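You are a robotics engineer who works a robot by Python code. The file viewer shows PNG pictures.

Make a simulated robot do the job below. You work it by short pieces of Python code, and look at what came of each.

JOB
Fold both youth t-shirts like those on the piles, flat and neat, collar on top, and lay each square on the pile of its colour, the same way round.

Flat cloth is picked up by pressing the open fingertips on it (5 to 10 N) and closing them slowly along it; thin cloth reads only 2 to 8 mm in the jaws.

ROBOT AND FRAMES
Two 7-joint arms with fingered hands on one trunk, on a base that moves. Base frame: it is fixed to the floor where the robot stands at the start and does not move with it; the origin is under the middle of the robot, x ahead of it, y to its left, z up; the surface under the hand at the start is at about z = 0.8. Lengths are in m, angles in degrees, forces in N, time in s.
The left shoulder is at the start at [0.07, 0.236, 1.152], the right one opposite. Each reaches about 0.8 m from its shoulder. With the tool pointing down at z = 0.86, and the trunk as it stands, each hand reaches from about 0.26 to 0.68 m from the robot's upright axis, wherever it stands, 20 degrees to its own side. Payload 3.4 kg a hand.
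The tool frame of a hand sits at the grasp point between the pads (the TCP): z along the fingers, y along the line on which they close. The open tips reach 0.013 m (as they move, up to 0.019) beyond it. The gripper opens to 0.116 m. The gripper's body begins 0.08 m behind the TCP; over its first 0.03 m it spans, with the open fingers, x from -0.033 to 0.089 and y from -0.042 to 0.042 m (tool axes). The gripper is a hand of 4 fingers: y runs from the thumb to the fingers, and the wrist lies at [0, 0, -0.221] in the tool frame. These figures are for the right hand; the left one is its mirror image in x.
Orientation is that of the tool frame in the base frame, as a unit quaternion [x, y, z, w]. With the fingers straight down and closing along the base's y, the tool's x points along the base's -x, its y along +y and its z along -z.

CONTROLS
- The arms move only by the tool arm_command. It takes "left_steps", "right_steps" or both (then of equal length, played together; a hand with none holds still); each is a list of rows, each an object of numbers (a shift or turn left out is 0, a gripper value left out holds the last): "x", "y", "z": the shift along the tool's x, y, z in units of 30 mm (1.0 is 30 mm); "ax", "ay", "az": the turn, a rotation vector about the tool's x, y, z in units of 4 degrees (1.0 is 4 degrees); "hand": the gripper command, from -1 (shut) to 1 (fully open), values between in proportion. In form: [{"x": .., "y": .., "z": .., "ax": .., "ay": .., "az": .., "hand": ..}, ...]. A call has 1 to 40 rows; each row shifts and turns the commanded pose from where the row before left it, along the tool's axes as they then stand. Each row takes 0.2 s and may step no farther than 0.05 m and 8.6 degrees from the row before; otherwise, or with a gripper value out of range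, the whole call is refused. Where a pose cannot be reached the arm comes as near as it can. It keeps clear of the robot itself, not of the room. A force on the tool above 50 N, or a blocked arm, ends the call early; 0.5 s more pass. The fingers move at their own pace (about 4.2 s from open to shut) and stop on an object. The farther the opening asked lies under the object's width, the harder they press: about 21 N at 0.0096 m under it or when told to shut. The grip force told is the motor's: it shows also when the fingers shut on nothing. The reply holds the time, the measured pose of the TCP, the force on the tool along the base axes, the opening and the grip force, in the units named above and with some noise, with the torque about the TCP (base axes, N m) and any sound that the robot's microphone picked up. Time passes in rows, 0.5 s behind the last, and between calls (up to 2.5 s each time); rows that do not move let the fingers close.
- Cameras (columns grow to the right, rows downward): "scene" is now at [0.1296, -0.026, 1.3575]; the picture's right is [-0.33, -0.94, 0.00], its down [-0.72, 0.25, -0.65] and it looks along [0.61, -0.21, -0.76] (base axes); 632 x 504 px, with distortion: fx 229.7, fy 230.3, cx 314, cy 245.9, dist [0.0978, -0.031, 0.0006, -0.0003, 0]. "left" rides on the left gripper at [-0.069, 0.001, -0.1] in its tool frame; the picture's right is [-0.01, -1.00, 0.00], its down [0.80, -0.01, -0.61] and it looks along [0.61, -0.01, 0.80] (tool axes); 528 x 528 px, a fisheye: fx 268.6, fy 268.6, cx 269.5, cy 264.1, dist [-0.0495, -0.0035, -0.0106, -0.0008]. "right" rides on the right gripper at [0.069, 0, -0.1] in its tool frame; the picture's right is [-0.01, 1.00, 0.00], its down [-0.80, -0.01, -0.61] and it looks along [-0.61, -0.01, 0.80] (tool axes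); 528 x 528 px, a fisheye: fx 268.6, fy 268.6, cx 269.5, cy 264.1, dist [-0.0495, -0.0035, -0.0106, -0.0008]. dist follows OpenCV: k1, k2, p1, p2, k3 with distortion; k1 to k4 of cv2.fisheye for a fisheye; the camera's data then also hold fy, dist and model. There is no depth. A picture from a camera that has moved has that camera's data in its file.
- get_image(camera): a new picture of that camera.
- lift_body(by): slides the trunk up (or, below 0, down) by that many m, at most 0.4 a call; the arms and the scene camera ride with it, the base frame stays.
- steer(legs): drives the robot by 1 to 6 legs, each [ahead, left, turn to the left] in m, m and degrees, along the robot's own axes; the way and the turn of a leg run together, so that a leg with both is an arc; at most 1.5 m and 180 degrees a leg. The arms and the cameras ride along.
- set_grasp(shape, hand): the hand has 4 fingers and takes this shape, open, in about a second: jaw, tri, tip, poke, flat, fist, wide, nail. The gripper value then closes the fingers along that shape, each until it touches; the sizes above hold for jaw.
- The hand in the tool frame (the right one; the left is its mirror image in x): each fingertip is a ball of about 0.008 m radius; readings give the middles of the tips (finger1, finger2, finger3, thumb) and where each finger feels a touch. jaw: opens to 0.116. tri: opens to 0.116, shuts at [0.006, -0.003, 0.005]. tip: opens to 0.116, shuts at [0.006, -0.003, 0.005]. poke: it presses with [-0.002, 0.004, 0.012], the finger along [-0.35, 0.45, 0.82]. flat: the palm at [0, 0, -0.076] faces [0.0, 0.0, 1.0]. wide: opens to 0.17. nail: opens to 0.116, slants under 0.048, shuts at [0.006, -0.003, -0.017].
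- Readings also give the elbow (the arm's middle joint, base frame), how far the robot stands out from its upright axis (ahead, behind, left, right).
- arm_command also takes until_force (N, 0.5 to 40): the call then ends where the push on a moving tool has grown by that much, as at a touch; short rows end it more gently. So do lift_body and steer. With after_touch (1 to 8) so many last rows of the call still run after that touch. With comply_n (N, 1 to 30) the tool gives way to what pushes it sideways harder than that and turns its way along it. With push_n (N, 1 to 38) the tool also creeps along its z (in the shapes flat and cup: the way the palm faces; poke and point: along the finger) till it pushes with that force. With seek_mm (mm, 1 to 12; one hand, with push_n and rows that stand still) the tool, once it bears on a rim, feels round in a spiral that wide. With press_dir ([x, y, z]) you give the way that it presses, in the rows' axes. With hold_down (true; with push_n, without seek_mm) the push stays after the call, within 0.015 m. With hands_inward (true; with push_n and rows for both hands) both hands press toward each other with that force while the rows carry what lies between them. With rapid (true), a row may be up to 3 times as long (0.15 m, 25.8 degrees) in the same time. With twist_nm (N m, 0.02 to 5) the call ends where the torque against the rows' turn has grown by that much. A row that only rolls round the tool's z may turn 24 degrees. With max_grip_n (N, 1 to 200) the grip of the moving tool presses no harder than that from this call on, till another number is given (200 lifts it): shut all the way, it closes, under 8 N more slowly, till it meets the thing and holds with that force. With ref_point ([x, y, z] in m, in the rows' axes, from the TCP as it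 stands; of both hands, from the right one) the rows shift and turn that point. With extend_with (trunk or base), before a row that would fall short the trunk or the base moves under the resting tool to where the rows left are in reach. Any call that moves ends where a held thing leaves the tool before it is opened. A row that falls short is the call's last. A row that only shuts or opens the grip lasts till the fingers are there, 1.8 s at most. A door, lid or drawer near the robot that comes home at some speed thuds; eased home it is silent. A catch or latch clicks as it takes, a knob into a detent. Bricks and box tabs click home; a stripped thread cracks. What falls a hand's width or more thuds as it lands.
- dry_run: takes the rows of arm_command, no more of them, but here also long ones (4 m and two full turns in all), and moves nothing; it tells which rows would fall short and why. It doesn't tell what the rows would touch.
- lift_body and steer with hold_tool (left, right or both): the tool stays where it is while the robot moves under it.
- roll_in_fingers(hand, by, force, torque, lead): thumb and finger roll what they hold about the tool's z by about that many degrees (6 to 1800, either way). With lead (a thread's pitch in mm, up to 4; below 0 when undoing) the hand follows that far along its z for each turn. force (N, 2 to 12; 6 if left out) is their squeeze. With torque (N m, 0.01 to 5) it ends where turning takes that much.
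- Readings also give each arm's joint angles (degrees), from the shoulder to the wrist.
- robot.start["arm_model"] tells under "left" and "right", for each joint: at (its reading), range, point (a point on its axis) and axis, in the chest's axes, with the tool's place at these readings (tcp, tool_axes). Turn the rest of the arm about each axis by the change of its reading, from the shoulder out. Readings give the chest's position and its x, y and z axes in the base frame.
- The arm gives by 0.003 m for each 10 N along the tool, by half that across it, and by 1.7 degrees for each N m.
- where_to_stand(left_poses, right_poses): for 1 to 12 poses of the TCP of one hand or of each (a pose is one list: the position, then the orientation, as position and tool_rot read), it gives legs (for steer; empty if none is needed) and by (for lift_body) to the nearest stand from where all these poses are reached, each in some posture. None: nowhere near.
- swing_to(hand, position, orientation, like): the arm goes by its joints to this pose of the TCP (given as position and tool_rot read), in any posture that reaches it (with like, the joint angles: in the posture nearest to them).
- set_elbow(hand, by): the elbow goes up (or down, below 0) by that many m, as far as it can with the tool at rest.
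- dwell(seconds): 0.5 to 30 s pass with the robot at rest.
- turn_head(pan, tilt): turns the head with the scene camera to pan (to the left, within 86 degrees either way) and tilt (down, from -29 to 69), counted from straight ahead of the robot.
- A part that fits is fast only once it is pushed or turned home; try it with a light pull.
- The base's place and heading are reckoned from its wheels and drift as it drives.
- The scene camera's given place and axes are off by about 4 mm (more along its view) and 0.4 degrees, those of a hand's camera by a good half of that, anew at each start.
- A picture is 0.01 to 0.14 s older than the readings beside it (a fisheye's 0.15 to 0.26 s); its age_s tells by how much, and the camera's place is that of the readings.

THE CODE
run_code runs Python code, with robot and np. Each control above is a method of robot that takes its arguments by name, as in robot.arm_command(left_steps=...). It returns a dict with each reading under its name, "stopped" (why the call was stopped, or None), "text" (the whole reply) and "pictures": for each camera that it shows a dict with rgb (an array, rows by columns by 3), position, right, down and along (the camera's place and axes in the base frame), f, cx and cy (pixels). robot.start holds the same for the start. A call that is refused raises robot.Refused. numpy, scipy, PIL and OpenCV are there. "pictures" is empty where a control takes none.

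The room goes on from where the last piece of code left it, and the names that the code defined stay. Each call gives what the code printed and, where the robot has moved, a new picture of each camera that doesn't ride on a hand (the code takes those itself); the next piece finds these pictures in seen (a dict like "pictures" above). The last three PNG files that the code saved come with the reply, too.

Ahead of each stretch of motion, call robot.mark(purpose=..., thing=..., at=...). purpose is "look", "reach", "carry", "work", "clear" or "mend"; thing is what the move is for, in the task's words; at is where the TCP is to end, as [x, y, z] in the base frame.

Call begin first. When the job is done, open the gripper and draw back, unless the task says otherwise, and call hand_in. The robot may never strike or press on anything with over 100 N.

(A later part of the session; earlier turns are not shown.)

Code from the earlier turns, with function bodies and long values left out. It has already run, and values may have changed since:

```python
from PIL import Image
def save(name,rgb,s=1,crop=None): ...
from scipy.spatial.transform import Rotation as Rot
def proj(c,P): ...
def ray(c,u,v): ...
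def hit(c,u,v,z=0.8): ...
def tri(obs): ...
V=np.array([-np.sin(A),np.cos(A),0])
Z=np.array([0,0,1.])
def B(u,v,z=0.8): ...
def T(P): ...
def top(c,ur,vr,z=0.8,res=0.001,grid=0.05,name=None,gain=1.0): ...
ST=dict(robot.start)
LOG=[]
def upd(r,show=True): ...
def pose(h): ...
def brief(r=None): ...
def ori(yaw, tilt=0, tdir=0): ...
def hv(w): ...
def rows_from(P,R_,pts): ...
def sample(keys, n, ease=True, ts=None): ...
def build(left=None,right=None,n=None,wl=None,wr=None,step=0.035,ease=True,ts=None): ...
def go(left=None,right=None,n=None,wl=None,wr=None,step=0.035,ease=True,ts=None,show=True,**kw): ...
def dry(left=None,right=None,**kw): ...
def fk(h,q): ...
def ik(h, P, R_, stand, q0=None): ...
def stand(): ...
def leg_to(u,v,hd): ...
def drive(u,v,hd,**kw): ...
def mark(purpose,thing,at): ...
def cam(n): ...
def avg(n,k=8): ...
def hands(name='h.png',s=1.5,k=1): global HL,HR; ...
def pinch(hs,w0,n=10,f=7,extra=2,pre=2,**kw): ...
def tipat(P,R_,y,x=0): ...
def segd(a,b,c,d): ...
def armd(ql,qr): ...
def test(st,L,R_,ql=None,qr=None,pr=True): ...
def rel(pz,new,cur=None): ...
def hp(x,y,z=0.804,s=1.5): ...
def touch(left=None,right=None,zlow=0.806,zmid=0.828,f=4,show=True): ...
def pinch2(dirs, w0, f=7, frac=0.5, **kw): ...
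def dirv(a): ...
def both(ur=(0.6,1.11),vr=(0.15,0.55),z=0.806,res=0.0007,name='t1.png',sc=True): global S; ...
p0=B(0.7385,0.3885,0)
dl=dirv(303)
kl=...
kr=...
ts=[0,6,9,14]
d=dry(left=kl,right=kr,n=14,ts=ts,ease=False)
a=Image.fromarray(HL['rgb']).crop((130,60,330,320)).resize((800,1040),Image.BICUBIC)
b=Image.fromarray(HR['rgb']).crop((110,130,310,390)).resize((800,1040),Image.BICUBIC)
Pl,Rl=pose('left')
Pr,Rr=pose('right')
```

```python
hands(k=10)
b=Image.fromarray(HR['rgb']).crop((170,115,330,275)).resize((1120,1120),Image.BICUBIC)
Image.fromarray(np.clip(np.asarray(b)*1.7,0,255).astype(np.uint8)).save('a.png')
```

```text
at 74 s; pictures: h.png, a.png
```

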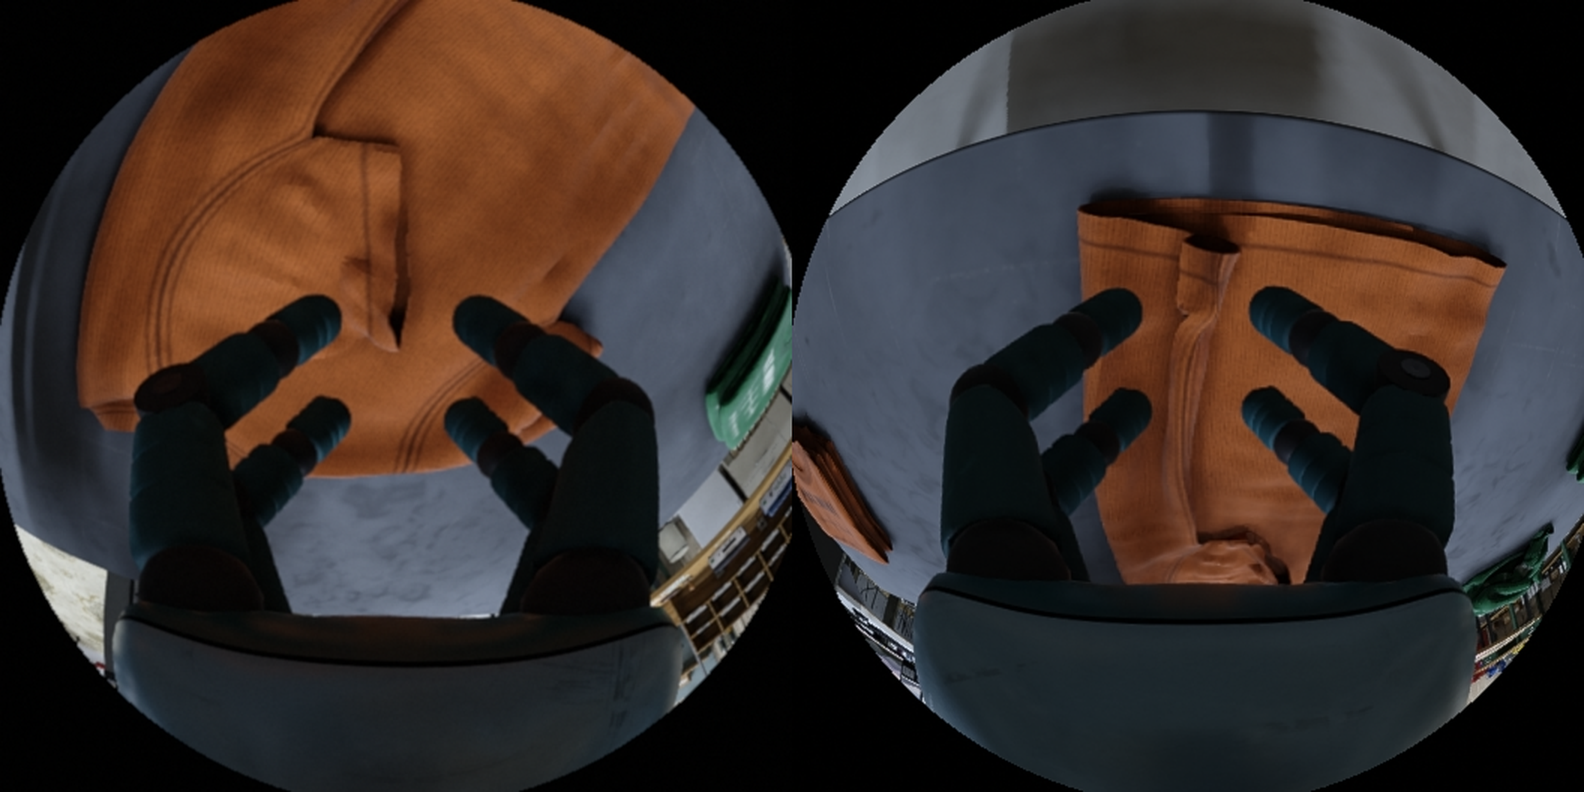

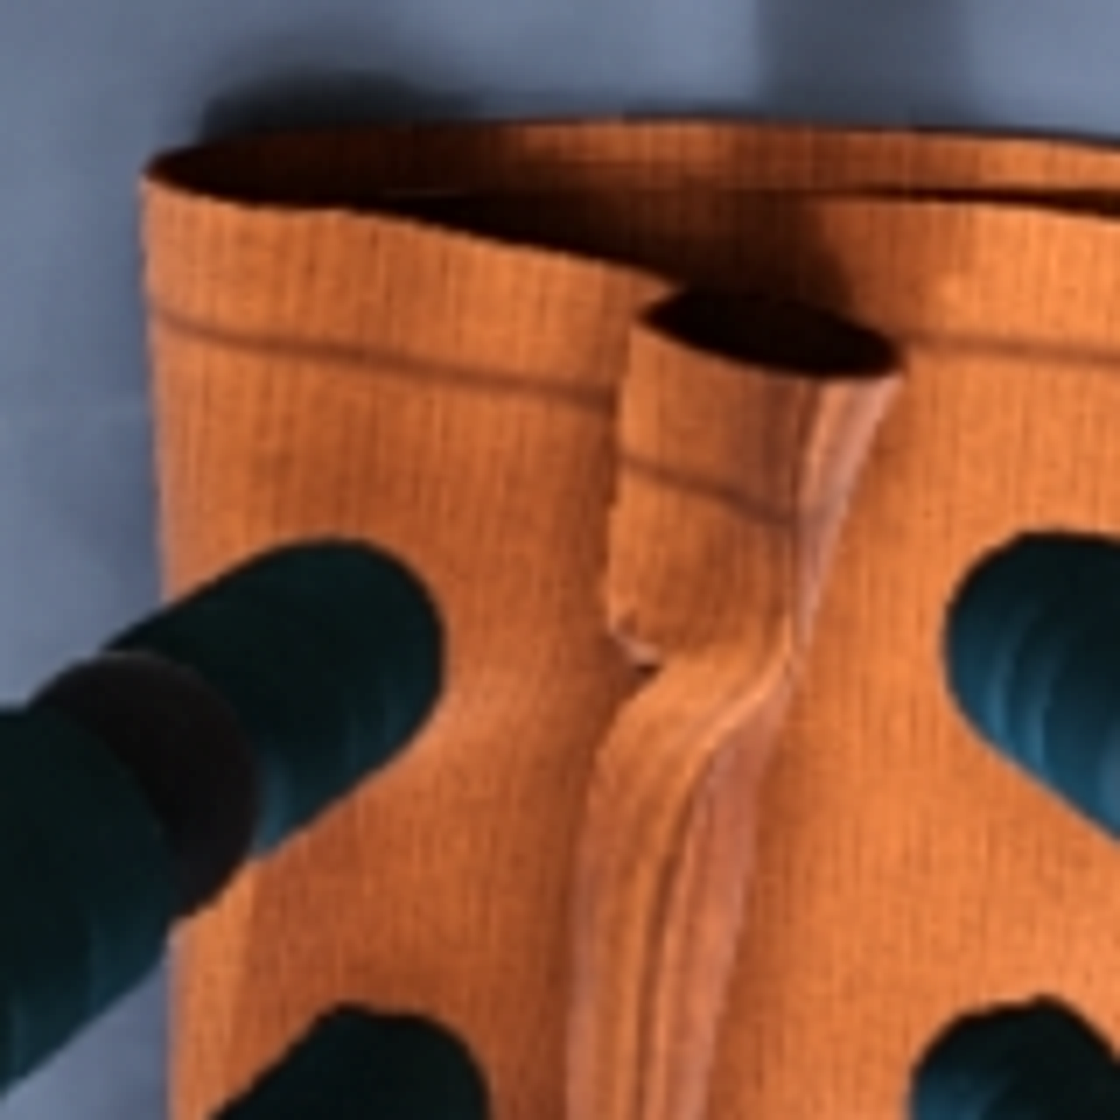

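```python
mark('mend','orange t-shirt left hem corner',B(1.035,0.426,0.824))
Ro=ori(270,5,270)
go(right=[(B(1.035,0.405,0.85),Ro),(B(1.035,0.4065,0.8242),Ro)],n=7,wr=0.013)
rows=[];w=0.013;dv=Ro.inv().apply(V)
for i in range(10):
    w+=0.0042;d_=dv*0.0021/0.03
    rows+=[dict(x=float(d_[0]),y=float(d_[1]),z=float(d_[2]),hand=hv(w))]
upd(robot.arm_command(right_steps=rows))
hands(k=2)
```

```text
t=75.8 stop=None 
 l T=[0.7706 0.3387 0.8897] zdir=[ 0.14 -0.22 -0.97] ydir=[-0.52  0.81 -0.26] w=0.0311 g=0.1 F=[0.2 0.9 0. ] q=[  93  -22 -102   77  -87   63   12]
 r T=[1.0353 0.4068 0.8243] zdir=[ 0.   -0.09 -1.  ] ydir=[-0.   -1.    0.09] w=0.0124 g=0.0 F=[0.8 0.2 1. ] q=[  88   39 -108   62  -85   75  -37]
 base T=[0.375 0.4  ] hd=29.5 chestz=1.158
  >right joints allow a turn about the tool's z of: [210.0, -130.0]
t=78.4 stop=None 
 l T=[0.7707 0.3386 0.8897] zdir=[ 0.14 -0.22 -0.97] ydir=[-0.52  0.81 -0.26] w=0.0311 g=0.1 F=[-0.3  0.5 -0.1] q=[  93  -22 -102   77  -87   63   12]
 r T=[1.0351 0.4279 0.8242] zdir=[ 0.   -0.09 -1.  ] ydir=[-0.   -1.    0.09] w=0.0543 g=0.0 F=[-0.3 -0.2  0.3] q=[  87   35 -108   58  -85   76  -37]
 base T=[0.375 0.4  ] hd=29.5 chestz=1.158
  >right joints allow a turn about the tool's z of: [210.0, -130.0]
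at 78 s; pictures: scene, h.png
```

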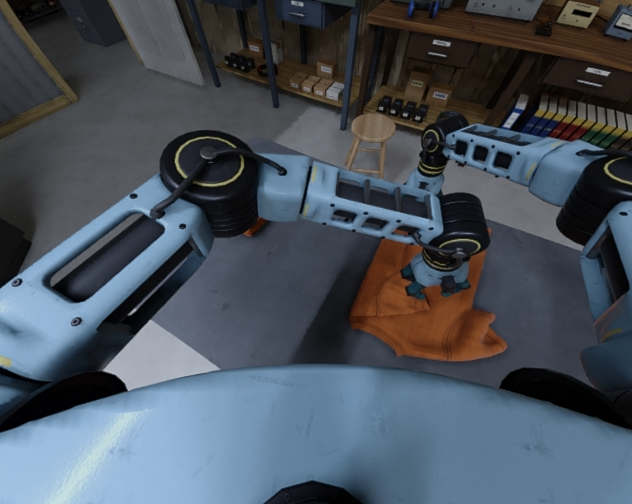

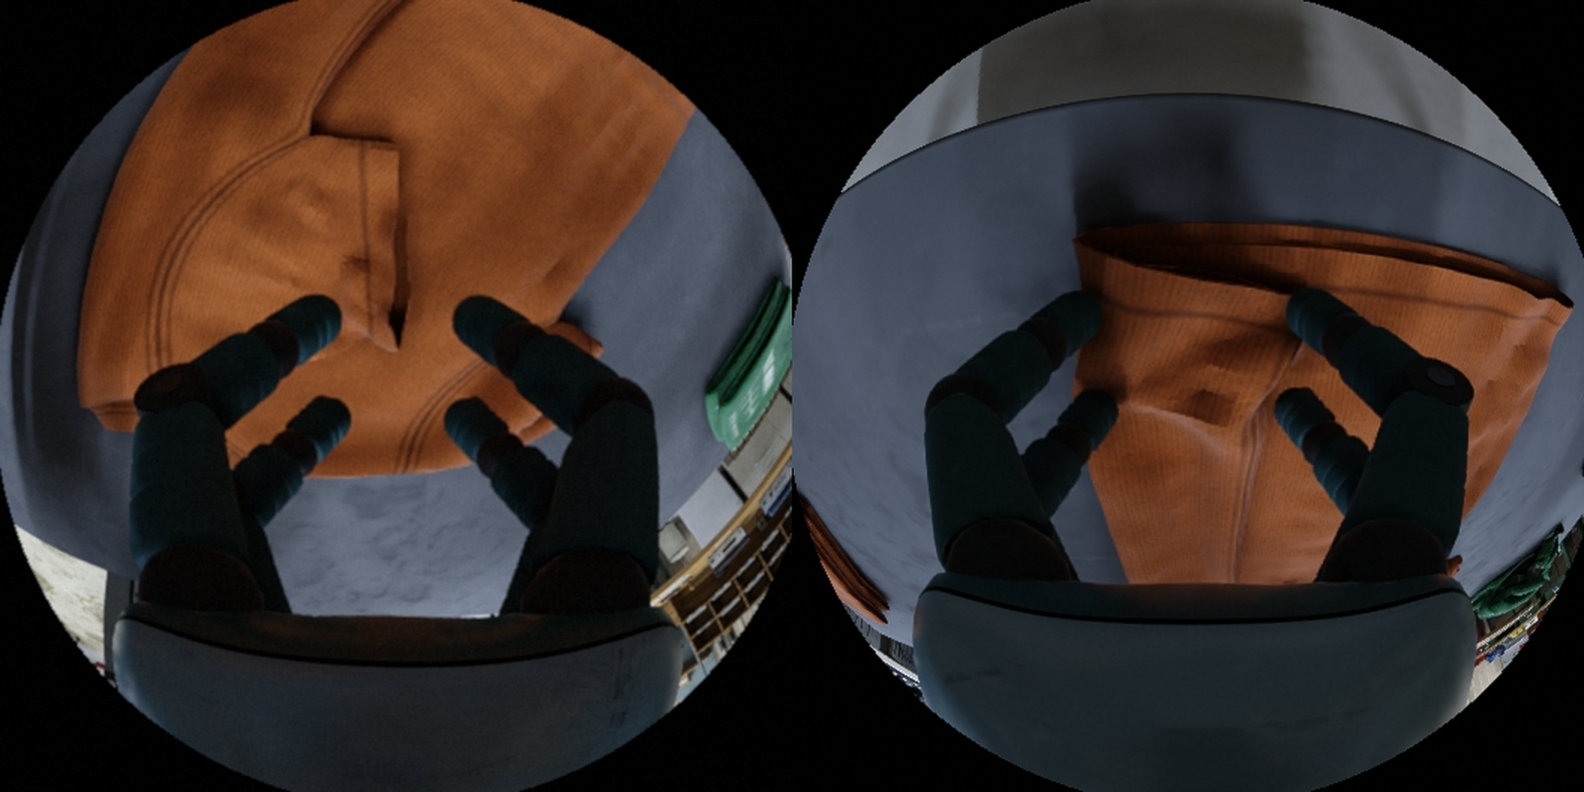

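```python
mark('reach','orange t-shirt right sleeve and hem corner',B(0.76,0.18,0.815))
go(left=[(B(0.77,0.342,0.89),ori(123,13,303)),(B(0.765,0.348,0.885),ori(123,5,303))],right=[(B(1.035,0.428,0.85),ori(270,3,270)),(B(1.036,0.42,0.875),ori(270))],n=6)
drive(0.375,0.235,29.5)
hands(k=3);both(vr=(0.1,0.5))
```

```text
t=80.0 stop=None 
 l T=[0.7686 0.3458 0.8891] zdir=[ 0.09 -0.15 -0.98] ydir=[-0.54  0.82 -0.17] w=0.0311 g=0.1 F=[0.1 0.6 0.3] q=[ 83 -23 -94  72 -97  77  10]
 r T=[1.0361 0.42   0.875 ] zdir=[ 0.  0. -1.] ydir=[ 0. -1. -0.] w=0.0545 g=0.0 F=[ 0.8  0.1 -0.4] q=[  94   42 -108   66  -81   77  -37]
 base T=[0.375 0.4  ] hd=29.5 chestz=1.157
  >left joints allow a turn about the tool's z of: [180.0, -40.0]
  >right joints allow a turn about the tool's z of: [210.0, -130.0]
t=82.1 stop=None 
 l T=[0.7696 0.1826 0.8891] zdir=[ 0.09 -0.14 -0.99] ydir=[-0.55  0.82 -0.17] w=0.0311 g=0.1 F=[-0.5  0.8 -0.3] q=[ 83 -23 -94  72 -97  77  10]
 r T=[1.0366 0.257  0.875 ] zdir=[ 0.  0. -1.] ydir=[ 0. -1. -0.] w=0.0545 g=0.0 F=[ 1.3 -0.8 -0.4] q=[  94   42 -108   66  -81   77  -37]
 base T=[0.377 0.235] hd=29.9 chestz=1.157
at 82 s; pictures: scene, h.png, t1.png
```

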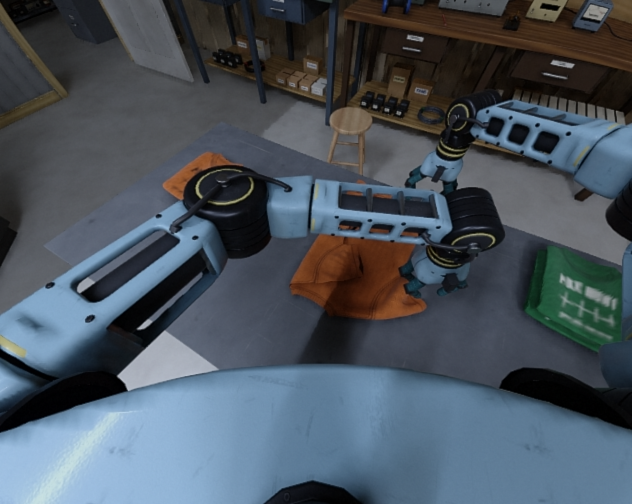

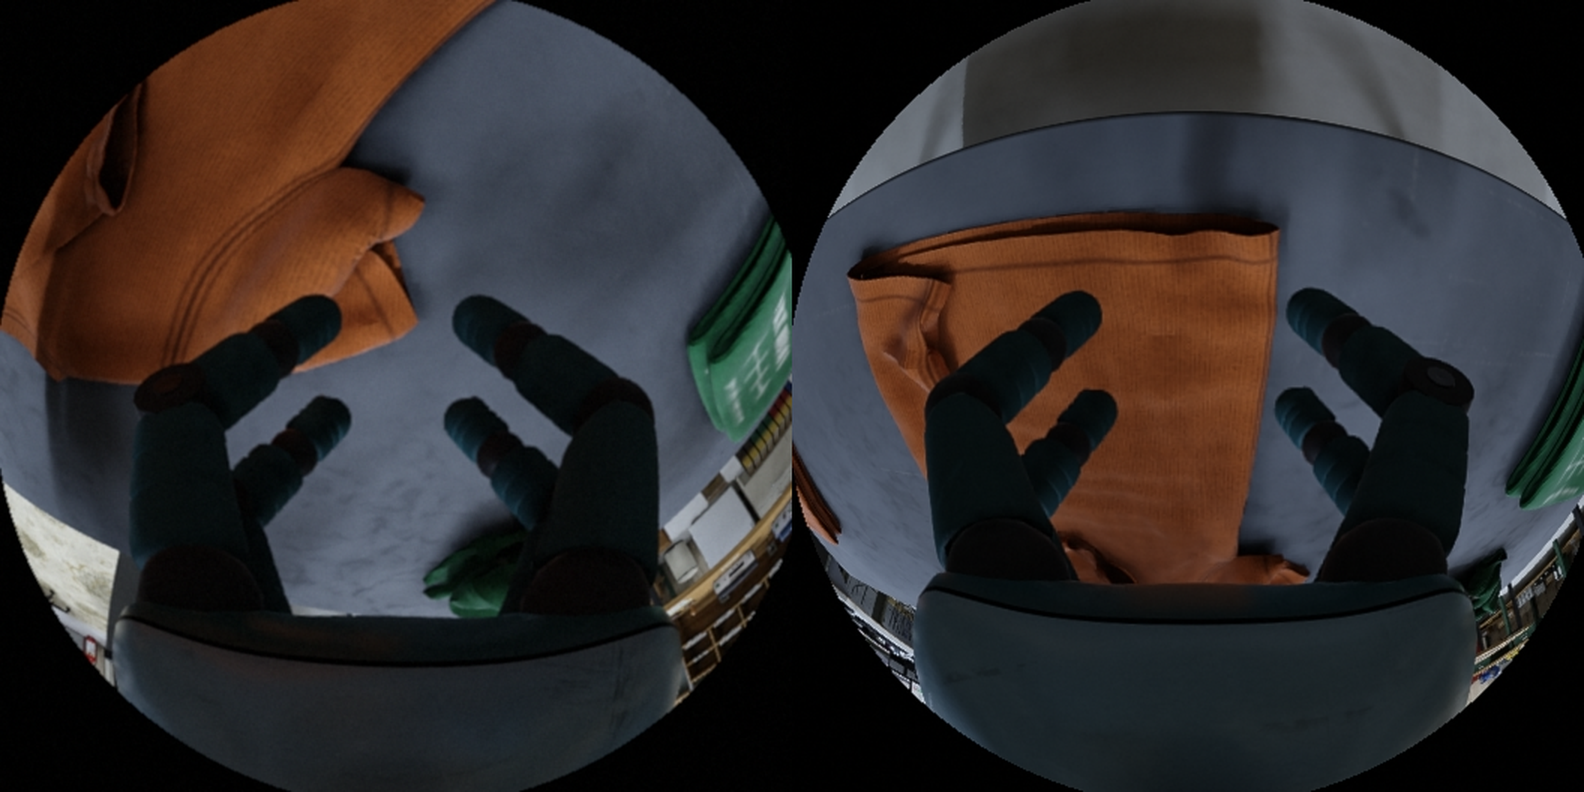

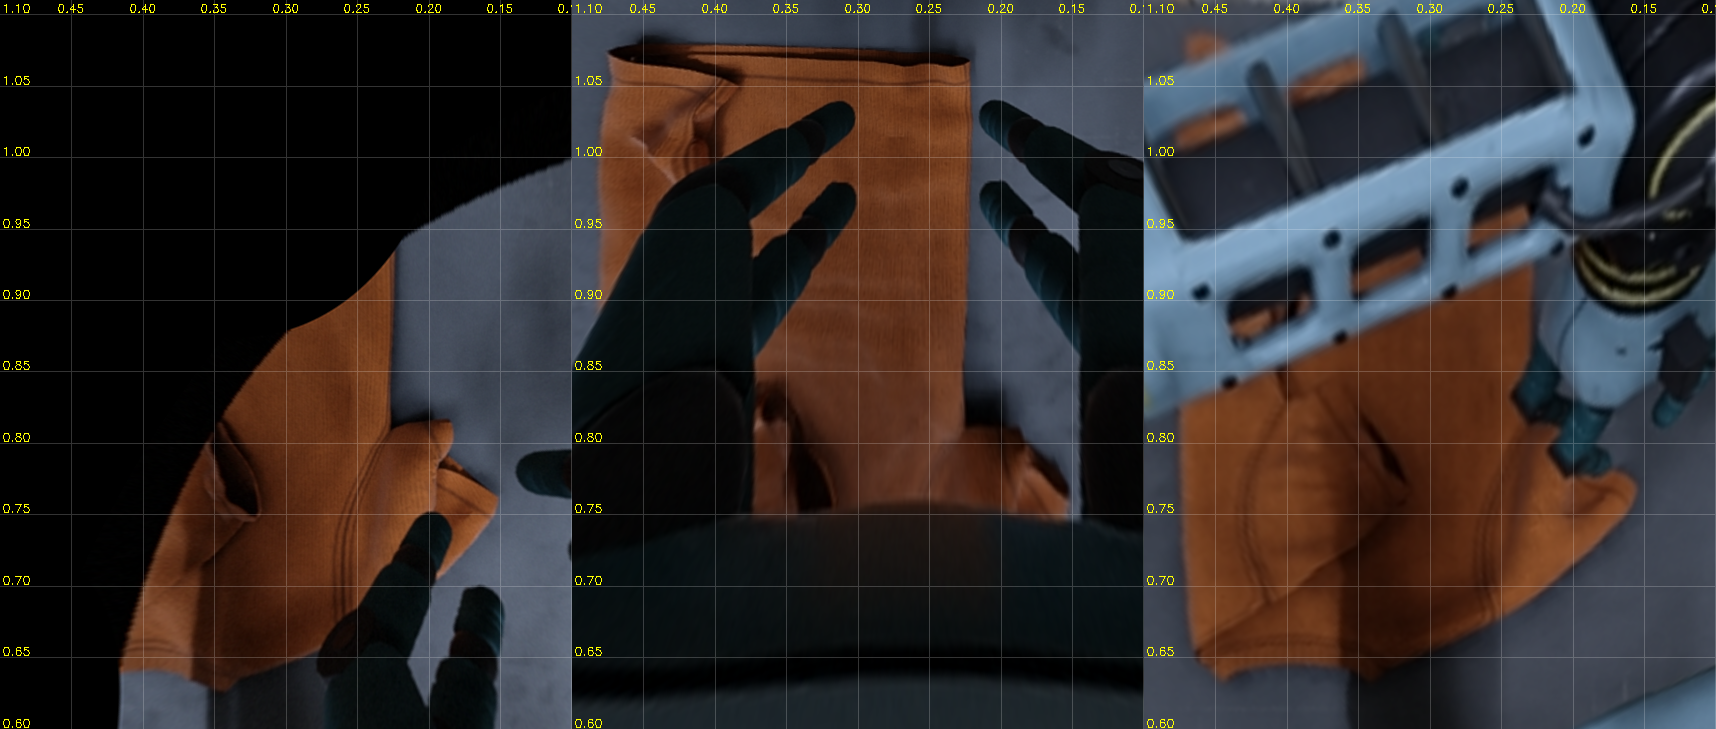

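```python
Lk=[tipat(B(0.757,0.167,0.812),ori(123,20,303),0.024,-0.019),tipat(B(0.733,0.145,0.812),ori(123,25,303),0.024,-0.019),(B(0.755,0.182,0.814),ori(123)),(B(0.748,0.30,0.90),ori(90)),(B(0.743,0.40,0.83),ori(57,5,57))]
Rk=[(B(1.036,0.25,0.87),ori(270))]*2+[(B(1.036,0.25,0.814),ori(270)),(B(1.036,0.305,0.85),ori(270,0,90)),(B(1.036,0.325,0.827),ori(270,0,90))]
for st in[(0.377,0.235,30,1.157),(0.377,0.21,30,1.157),(0.385,0.235,24,1.157)]:
    print(st,test(st,Lk,Rk))
for k in Lk[:3]: dry(left=[k])
```

```text
[  59.  -21.  -90.   75. -124.   73.    9.] 0.9 [  92.   41. -108.   63.  -81.   76.  -39.] 0.0 0.199
[  56.  -19.  -92.   83. -129.   70.   15.] 0.0 [  92.   41. -108.   63.  -81.   76.  -39.] 0.0 0.194
[  62.  -21.  -90.   71. -118.   85.    5.] 27.9 [  86.   38. -109.   58.  -81.   70.  -41.] 0.0 0.194
[  74.   -7.  -82.   85. -107.   98.  -30.] 0.0 [  88.   29. -107.   50.  -79.   76.  -40.] 0.0 0.2
[  73.    9.  -92.   93. -111.   88.  -68.] 0.0 [  85.   23. -107.   42.  -79.   74.  -42.] 0.0 0.253
(0.377, 0.235, 30, 1.157) (np.float64(27.9), np.float64(0.194), 42)
[  75.  -18. -101.   80. -108.   62.   14.] 0.0 [  92.   36. -107.   59.  -80.   77.  -39.] 0.0 0.206
[  73.  -16. -103.   87. -115.   58.   22.] 0.0 [  92.   36. -107.   59.  -80.   77.  -39.] 0.0 0.205
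[  63.  -21.  -90.   69. -117.   87.    3.] 14.0 [  85.   33. -108.   54.  -81.   71.  -41.] 0.0 0.183
[  74.   -3.  -82.   87. -106.   98.  -32.] 0.0 [  87.   23. -106.   43.  -79.   76.  -41.] 0.0 0.195
[  74.   13.  -92.   95. -111.   88.  -70.] 0.0 [  83.   15. -106.   30.  -78.   76.  -45.] 0.0 0.243
(0.377, 0.21, 30, 1.157) (np.float64(14.0), np.float64(0.183), 30)
[  75.  -15. -101.   83. -111.   62.   22.] 0.0 [  91.   30. -107.   55.  -80.   77.  -42.] 0.0 0.198
[  73.  -14. -103.   90. -118.   60.   30.] 0.0 [  91.   30. -107.   55.  -80.   77.  -42.] 0.0 0.198
[  64.  -21.  -90.   68. -116.   89.    8.] 4.6 [  85.   27. -107.   50.  -81.   72.  -44.] 0.0 0.157
[  74.    1.  -82.   94. -106.   98.  -24.] 0.0 [  86.   16. -106.   38.  -79.   77.  -44.] 0.0 0.182
[  73.   18.  -92.  102. -111.   89.  -62.] 0.0 [  82.    6. -105.   22.  -78.   77.  -50.] 0.0 0.224
(0.385, 0.235, 24, 1.157) (np.float64(4.6), np.float64(0.157), 22)
3 rows: left hand would fall short: row 3 (row 3: the arm would meet the robot's body; short by 0.01 m and 1.0 degrees; the last pose is in reach with the trunk moved by -0.05 m; with extend_with the robot looks for a place from which the rows are in reach)
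left fingertips at the last pose, as now bent (base frame): [[0.768, -0.099, 0.812], [0.732, -0.109, 0.813], [0.741, -0.151, 0.829], [0.779, -0.142, 0.828]]
4 rows: every row is in reach
left fingertips at the last pose, as now bent (base frame): [[0.738, -0.112, 0.812], [0.702, -0.121, 0.813], [0.711, -0.162, 0.833], [0.748, -0.153, 0.832]]
3 rows: left hand would fall short: row 1, 2, 3 (row 1: joint 2 at its end (1 is at the shoulder); short by 0.023 m and 3.0 degrees; no clear posture reaches the last pose from here; it does with the base -0.071 m ahead and -0.071 to the left; it does with the tool turned by [-15.0, -3.0, 0.0] degrees about the base axes; with extend_with the robot looks for a place from which the rows are in reach)
left fingertips at the last pose, as now bent (base frame): [[0.785, -0.057, 0.809], [0.748, -0.067, 0.809], [0.759, -0.111, 0.81], [0.796, -0.103, 0.809]]
at 82 s; pictures: scene
```

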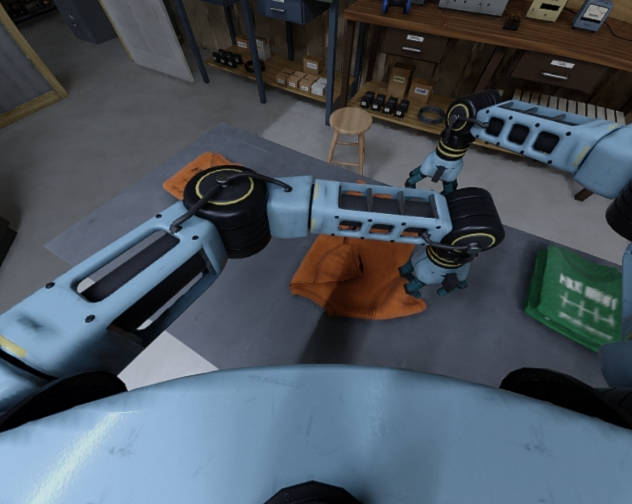

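```python
Lk=[tipat(B(0.757,0.167,0.812),ori(123,10,303),0.024,-0.019),tipat(B(0.733,0.145,0.812),ori(123,12,303),0.024,-0.019),(B(0.755,0.182,0.814),ori(123)),(B(0.748,0.30,0.90),ori(90)),(B(0.743,0.40,0.83),ori(57,0,57))]
Rk=[(B(1.036,0.25,0.87),ori(270))]*2+[(B(1.036,0.25,0.814),ori(270)),(B(1.036,0.305,0.85),ori(270,0,90)),(B(1.036,0.32,0.827),ori(270,0,90))]
for st in[(0.385,0.20,26,1.12),(0.38,0.18,30,1.12),(0.372,0.17,34,1.12),(0.37,0.15,38,1.12)]:
    print(st,test(st,Lk,Rk,pr=False))
print('mirror')
Rm=[tipat(B(0.757,0.167,0.812),ori(123,10,303),0.024,-0.019),tipat(B(0.733,0.145,0.812),ori(123,12,303),0.024,-0.019),(B(0.755,0.182,0.814),ori(123)),(B(0.748,0.30,0.90),ori(90)),(B(0.743,0.40,0.83),ori(57,10,57))]
Rm=[(p_,Rot.from_rotvec(Z*np.pi)*r_ if False else r_*Rot.from_rotvec([0,0,np.pi])) for p_,r_ in Rm]
Lm=[(B(1.036,0.25,0.87),ori(270))]*2+[(B(1.036,0.25,0.814),ori(270)),(B(1.036,0.305,0.85),ori(270,20,270)),(B(1.036,0.32,0.827),ori(270,30,270))]
Lm=[(p_,r_*Rot.from_rotvec([0,0,np.pi])) for p_,r_ in Lm]
print(test((0.375,0.36,-30,1.157),Lm,Rm,[90,30,-108,55,-80,75,-40],[95,10,-115,90,-85,65,-70]))
print(robot.where_to_stand(left_poses=[list(p_)+list(r_.as_quat()) for p_,r_ in Lk],right_poses=[list(p_)+list(r_.as_quat()) for p_,r_ in Rk])['text'])
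```

```text
(0.385, 0.2, 26, 1.12) (np.float64(0.0), np.float64(0.155), 19)
(0.38, 0.18, 30, 1.12) (np.float64(0.0), np.float64(0.161), 24)
(0.372, 0.17, 34, 1.12) (np.float64(7.7), np.float64(0.167), 30)
(0.37, 0.15, 38, 1.12) (np.float64(12.7), np.float64(0.176), 34)
mirror
[  89.   19. -106.   38.  -77.   79.  -42.] 0.0 [  98.    8. -119.   94.  -94.   65.  -66.] 0.0 0.276
[  89.   19. -106.   38.  -77.   79.  -42.] 0.0 [ 100.   13. -122.  102.  -98.   64.  -62.] 0.0 0.306
[  82.   14. -106.   28.  -77.   74.  -47.] 0.0 [  92.    5. -114.   86.  -86.   66.  -73.] 0.0 0.231
[ 84.  47. -99.  65. -73.  61. -47.] 0.0 [ 101.  -11. -106.   83.  -77.   74.  -30.] 0.0 0.256
[ 76.  53. -95.  66. -65.  54. -58.] 0.0 [  86.  -21. -107.   77.  -92.   64.   12.] 0.0 0.225
(np.float64(0.0), np.float64(0.225), 28)
legs: [[0.675, -0.525, 0.0], [0.0, 0.0, 90.0]]
by: 0.1
at 82 s; pictures: scene
```

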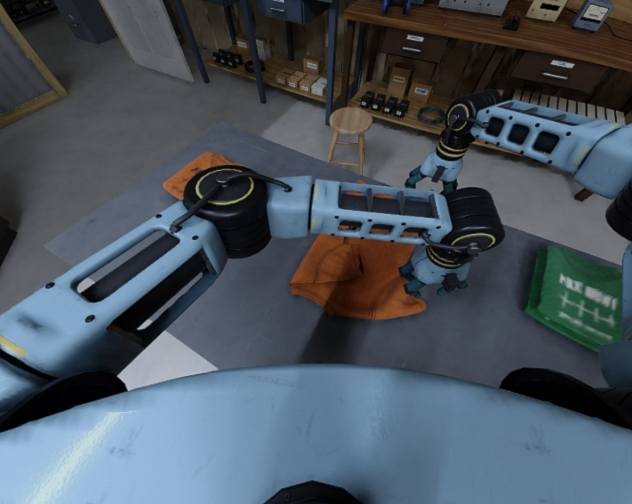

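```python
new=(0.375,0.355,-30,stand()[3])
tl=(B(1.036,0.25,0.885),ori(90));tr=(B(0.755,0.16,0.885),ori(303,5,303))
al,ar=rel(tl,new),rel(tr,new);print(T(al[0]),T(ar[0]))
kl=[(B(0.79,0.47,0.90),ori(136,3,303)),al];kr=[(B(0.90,0.28,0.90),ori(310)),ar]
d=dry(left=kl,right=kr,step=0.048,ts=[0,0.5,1])
if 'every row' in d['text']:
    mark('reach','orange t-shirt right sleeve and hem corner',B(0.757,0.167,0.815))
    go(left=kl,right=kr,step=0.048,ts=[0,0.5,1],wl=0.032,wr=0.032)
    drive(*new[:3])
    hands(k=3);both(vr=(0.1,0.5))
```

```text
[0.79948773 0.7540443  0.885     ] [0.73642684 0.46580079 0.885     ]
16 rows: every row is in reach
left fingertips at the last pose, as now bent (base frame): [[1.007, 0.469, 0.881], [0.978, 0.444, 0.881], [1.008, 0.409, 0.882], [1.037, 0.433, 0.881]]
right fingertips at the last pose, as now bent (base frame): [[0.89, 0.197, 0.883], [0.879, 0.16, 0.883], [0.812, 0.181, 0.877], [0.822, 0.216, 0.876]]
t=86.7 stop=None 
 l T=[0.7994 0.7556 0.8851] zdir=[ 0. -0. -1.] ydir=[-0.86  0.5  -0.  ] w=0.0321 g=0.1 F=[-0.2 -0.1 -0.1] q=[ 86  25 -92  48 -90  84 -38]
 r T=[0.737  0.4663 0.885 ] zdir=[ 0.08  0.   -1.  ] ydir=[1.   0.05 0.08] w=0.0316 g=0.2 F=[ 0.5 -0.8  0.3] q=[  96   11 -105   96  -90   78  -68]
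 base T=[0.377 0.235] hd=29.9 chestz=1.157
  >left joints allow a turn about the tool's z of: [130.0, -210.0]
  >right joints allow a turn about the tool's z of: [240.0, -100.0]
t=89.9 stop=None 
 l T=[1.0378 0.2605 0.8851] zdir=[ 0. -0. -1.] ydir=[-0.01  1.   -0.  ] w=0.0321 g=0.1 F=[-0.1  0.3 -0.4] q=[ 86  25 -92  48 -90  84 -38]
 r T=[0.7571 0.1663 0.8844] zdir=[ 0.04 -0.08 -1.  ] ydir=[ 0.55 -0.83  0.09] w=0.0316 g=0.1 F=[0.4 0.  0.1] q=[  96   11 -105   96  -90   78  -68]
 base T=[0.376 0.356] hd=-29.2 chestz=1.157
at 90 s; pictures: scene, h.png, t1.png
```

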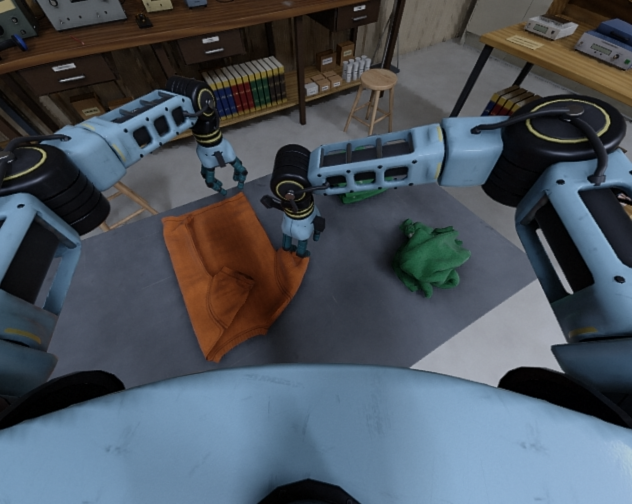

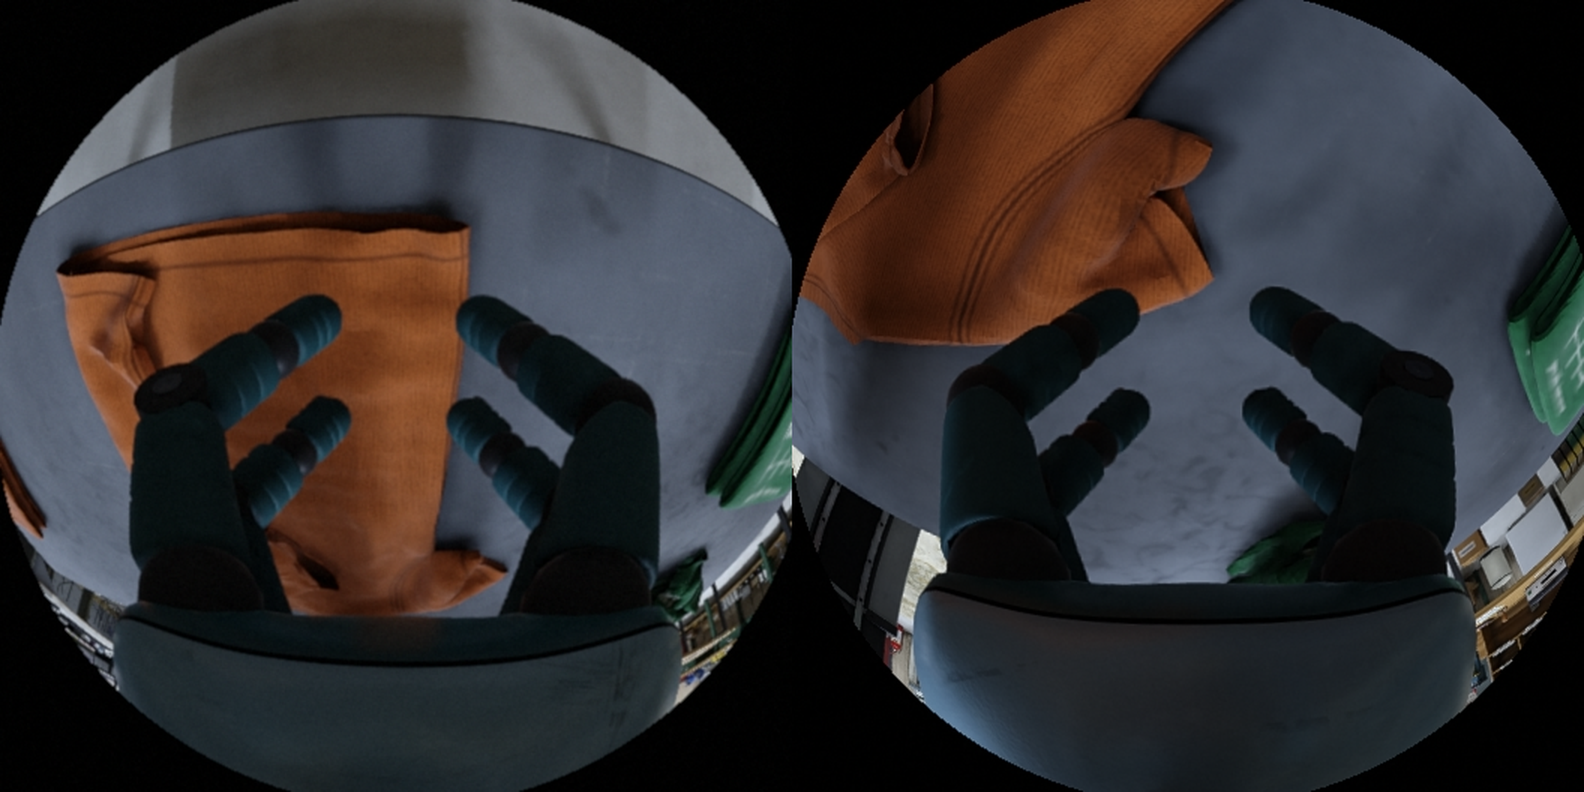

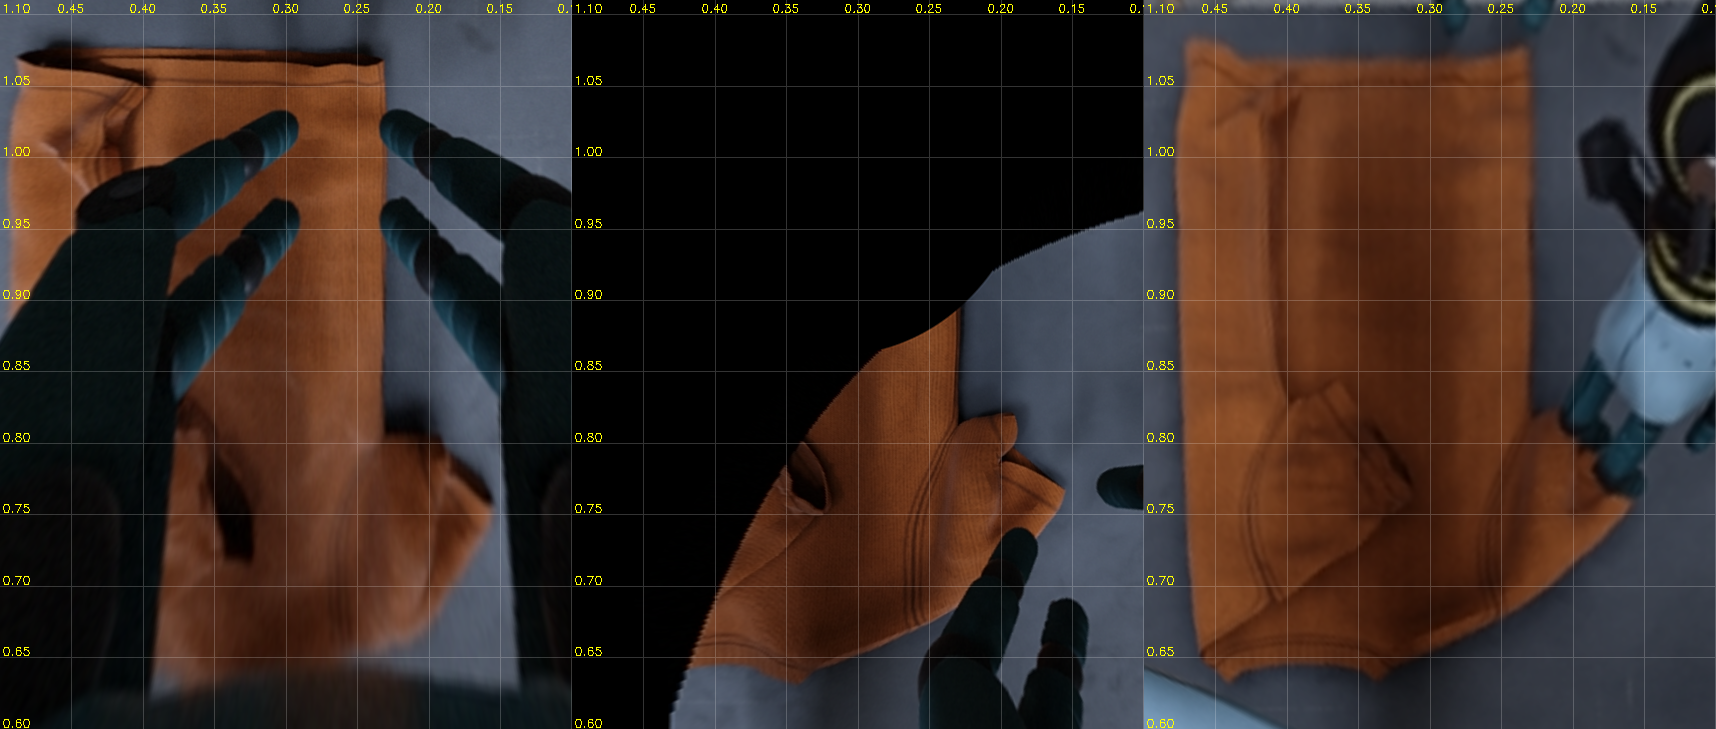

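```python
mark('mend','orange t-shirt right sleeve (draw the pleat out)',B(0.735,0.12,0.82))
Ro=ori(303,10,303)
k=[tipat(B(0.765,0.170,0.83),Ro,-0.024,0.019),tipat(B(0.765,0.170,0.8108),Ro,-0.024,0.019)]
go(right=k,n=7,show=False)
go(right=[tipat(B(0.739,0.148,0.8108),Ro,-0.024,0.019)],n=6)
hands(k=2);both(vr=(0.1,0.5))
```

```text
t=93.6 stop=None 
 l T=[1.0377 0.2605 0.8852] zdir=[ 0. -0. -1.] ydir=[-0.01  1.   -0.  ] w=0.0321 g=0.1 F=[ 0.3  0.1 -0.3] q=[ 86  25 -92  48 -90  84 -38]
 r T=[0.7352 0.1185 0.82  ] zdir=[ 0.09 -0.15 -0.98] ydir=[ 0.54 -0.83  0.17] w=0.0327 g=0.1 F=[0.3 0.2 0.9] q=[  92   17 -113  102 -102   72  -64]
 base T=[0.376 0.356] hd=-29.2 chestz=1.157
  >right joints allow a turn about the tool's z of: [270.0, -110.0]
at 94 s; pictures: scene, h.png, t1.png
```

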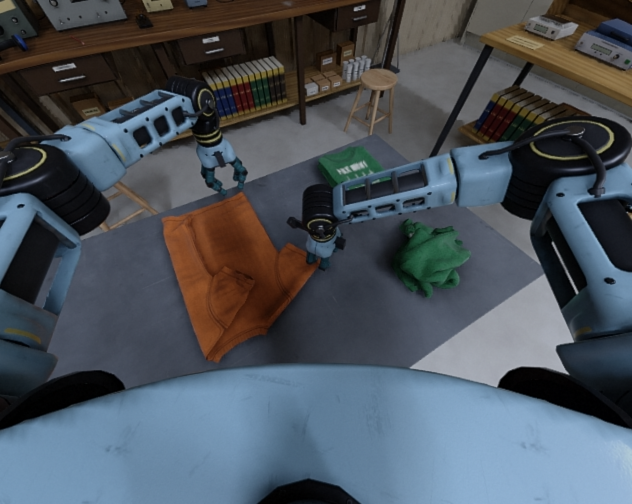

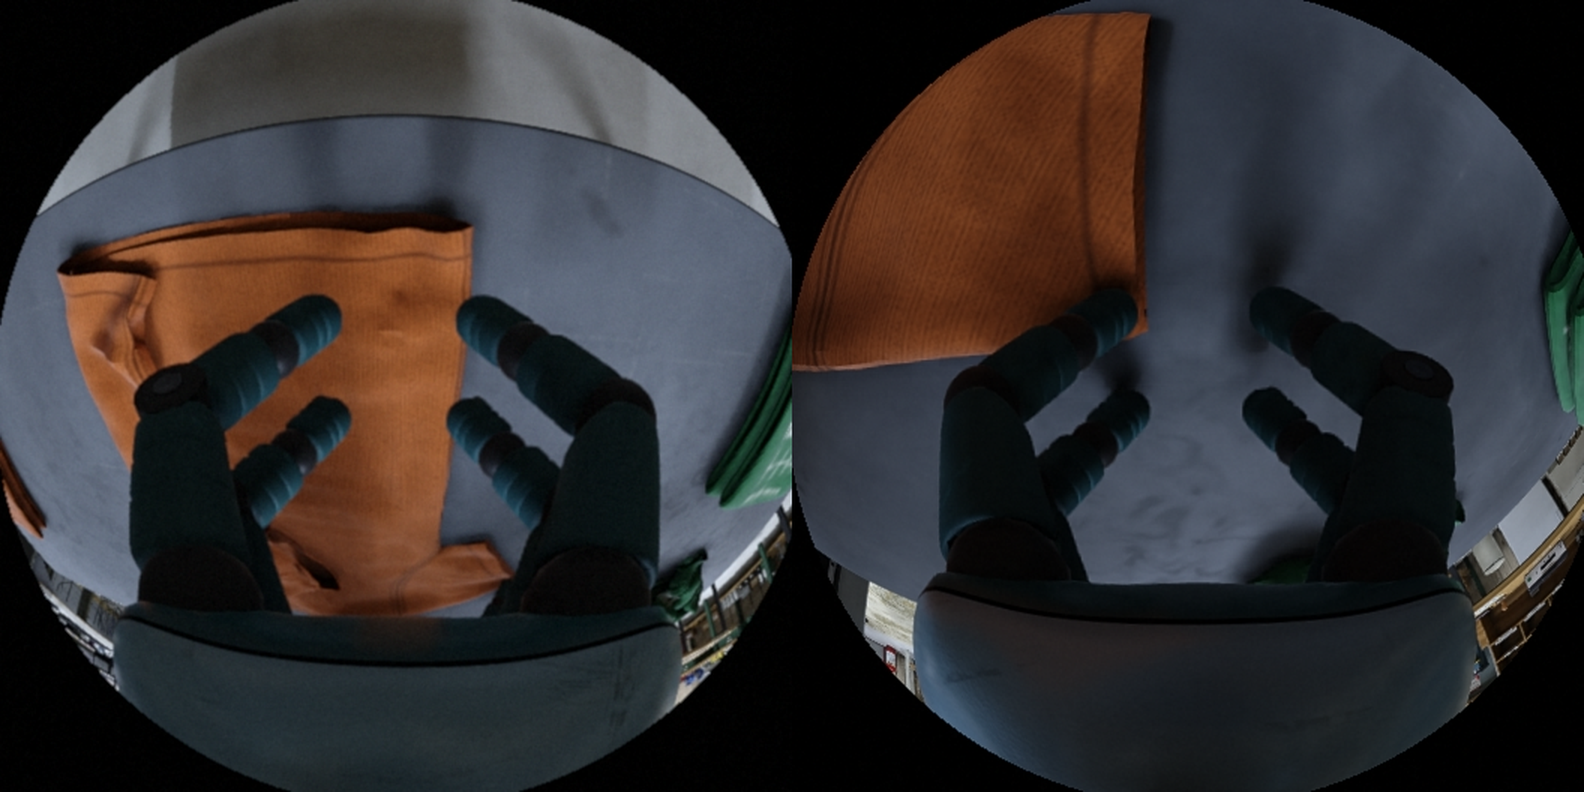

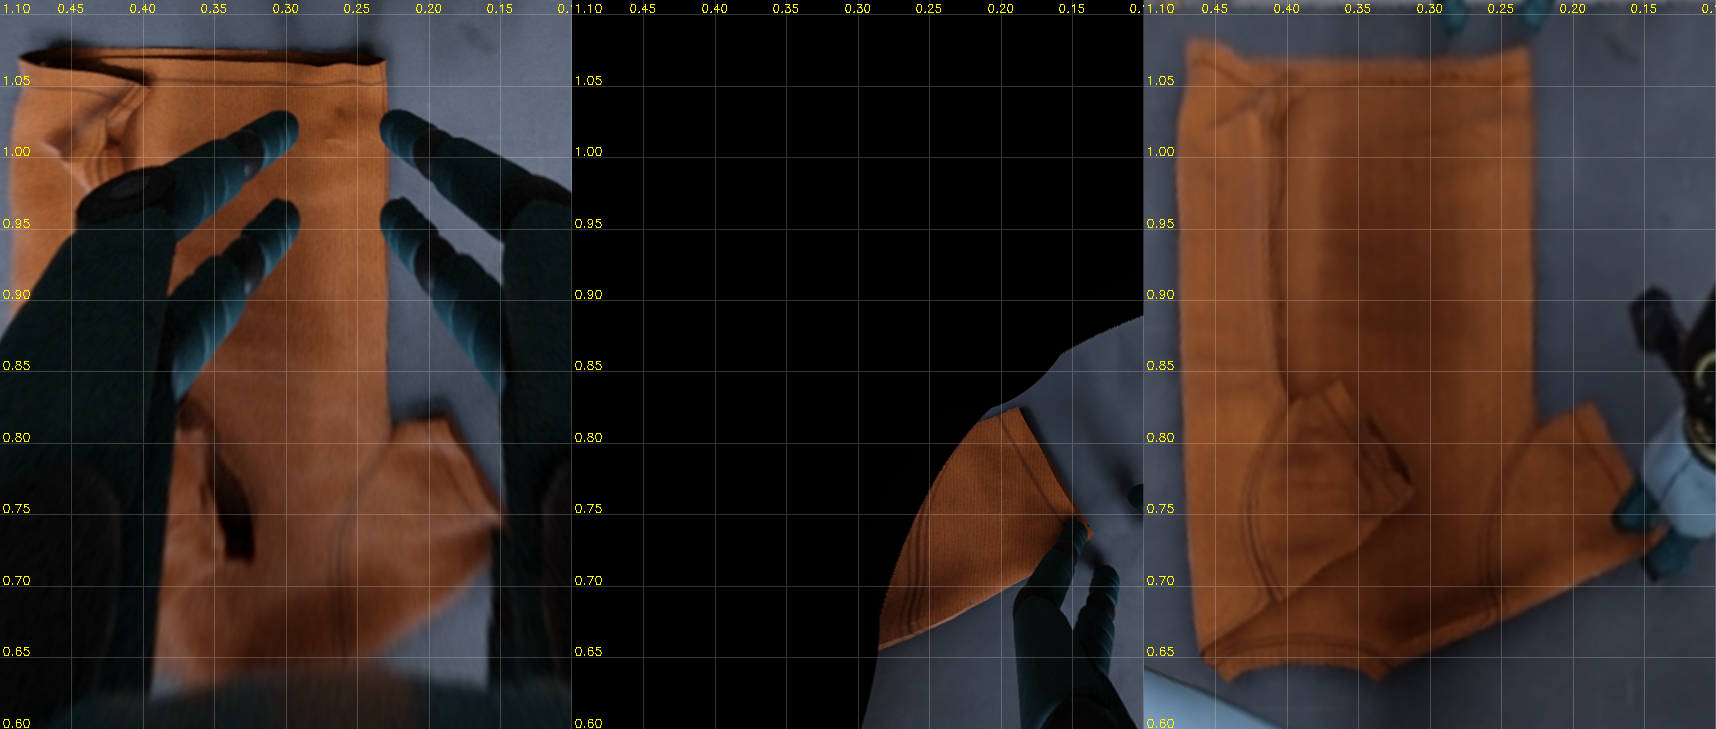

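```python
mark('reach','orange t-shirt right cuff and hem corner',B(0.7555,0.1785,0.814))
Pr,Rr=pose('right')
go(left=[(B(1.0375,0.259,0.872),ori(90)),(B(1.037,0.2565,0.85),ori(90)),(B(1.037,0.2555,0.835),ori(90))],right=[(Pr+0.016*Z+0.004*V,Rr),(B(0.748,0.16,0.845),ori(301,3,303)),(B(0.7555,0.1785,0.835),ori(300))],n=7,ts=[0,1,2,3],show=False)
r=touch(left=(B(1.037,0.2555),ori(90)),right=(B(0.7555,0.1785),ori(300)))
r=pinch2(dict(left=V,right=-dirv(300)),0.032,f=6,frac=0.6,max_grip_n=9)
print(ST['left_fingertips'],ST['right_fingertips'])
hands(k=2);both(vr=(0.1,0.5))
```

```text
t=98.2 stop=stopped in row 4 (right hand): the force on the tool changed by as much as was asked; the commanded pose now lies on the row's line, as far along as the tool got 
 l T=[1.0367 0.255  0.8152] zdir=[ 0.  0. -1.] ydir=[0. 1. 0.] w=0.0327 g=0.1 F=[0.2 0.5 1.4] q=[ 79  20 -93  38 -91  77 -42]
 r T=[0.7551 0.1791 0.816 ] zdir=[-0. -0. -1.] ydir=[ 0.5  -0.87 -0.  ] w=0.0329 g=0.1 F=[-0.1  0.3  1.3] q=[  87    9 -108   90  -93   72  -67]
 base T=[0.376 0.356] hd=-29.2 chestz=1.157
  >left joints allow a turn about the tool's z of: [130.0, -210.0]
  >right joints allow a turn about the tool's z of: [240.0, -100.0]
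  >stopped in row 4 (right hand): the force on the tool changed by as much as was asked; the commanded pose now lies on the row's line, as far along as the tool got
t=102.0 stop=None 
 l T=[1.0357 0.2722 0.8129] zdir=[ 0.  0. -1.] ydir=[0. 1. 0.] w=0.0124 g=8.7 F=[ 0.4 -1.5  6. ] q=[ 79  24 -93  44 -92  77 -41]
 r T=[0.7463 0.1938 0.8137] zdir=[ 0. -0. -1.] ydir=[ 0.5  -0.87  0.  ] w=0.0103 g=9.5 F=[ 1.  -2.   6.5] q=[  87    8 -108   91  -94   72  -64]
 base T=[0.376 0.356] hd=-29.2 chestz=1.157
  >left_mean force: [-0.32, -1.72, 6.47]
  >right_mean force: [0.71, -2.22, 5.34]
  >left joints allow a turn about the tool's z of: [130.0, -210.0]
  >right joints allow a turn about the tool's z of: [240.0, -100.0]
[[-0.0186, 0.0065, 0.0014], [0.0187, 0.0078, 0.0029], [0.0196, -0.0087, 0.0032], [-0.0187, -0.0109, 0.0032]] [[0.0188, 0.0078, 0.0021], [-0.0193, 0.0097, 0.002], [-0.0191, -0.0077, 0.0024], [0.0195, -0.0091, 0.0032]]
at 102 s; pictures: scene, h.png, t1.png
```

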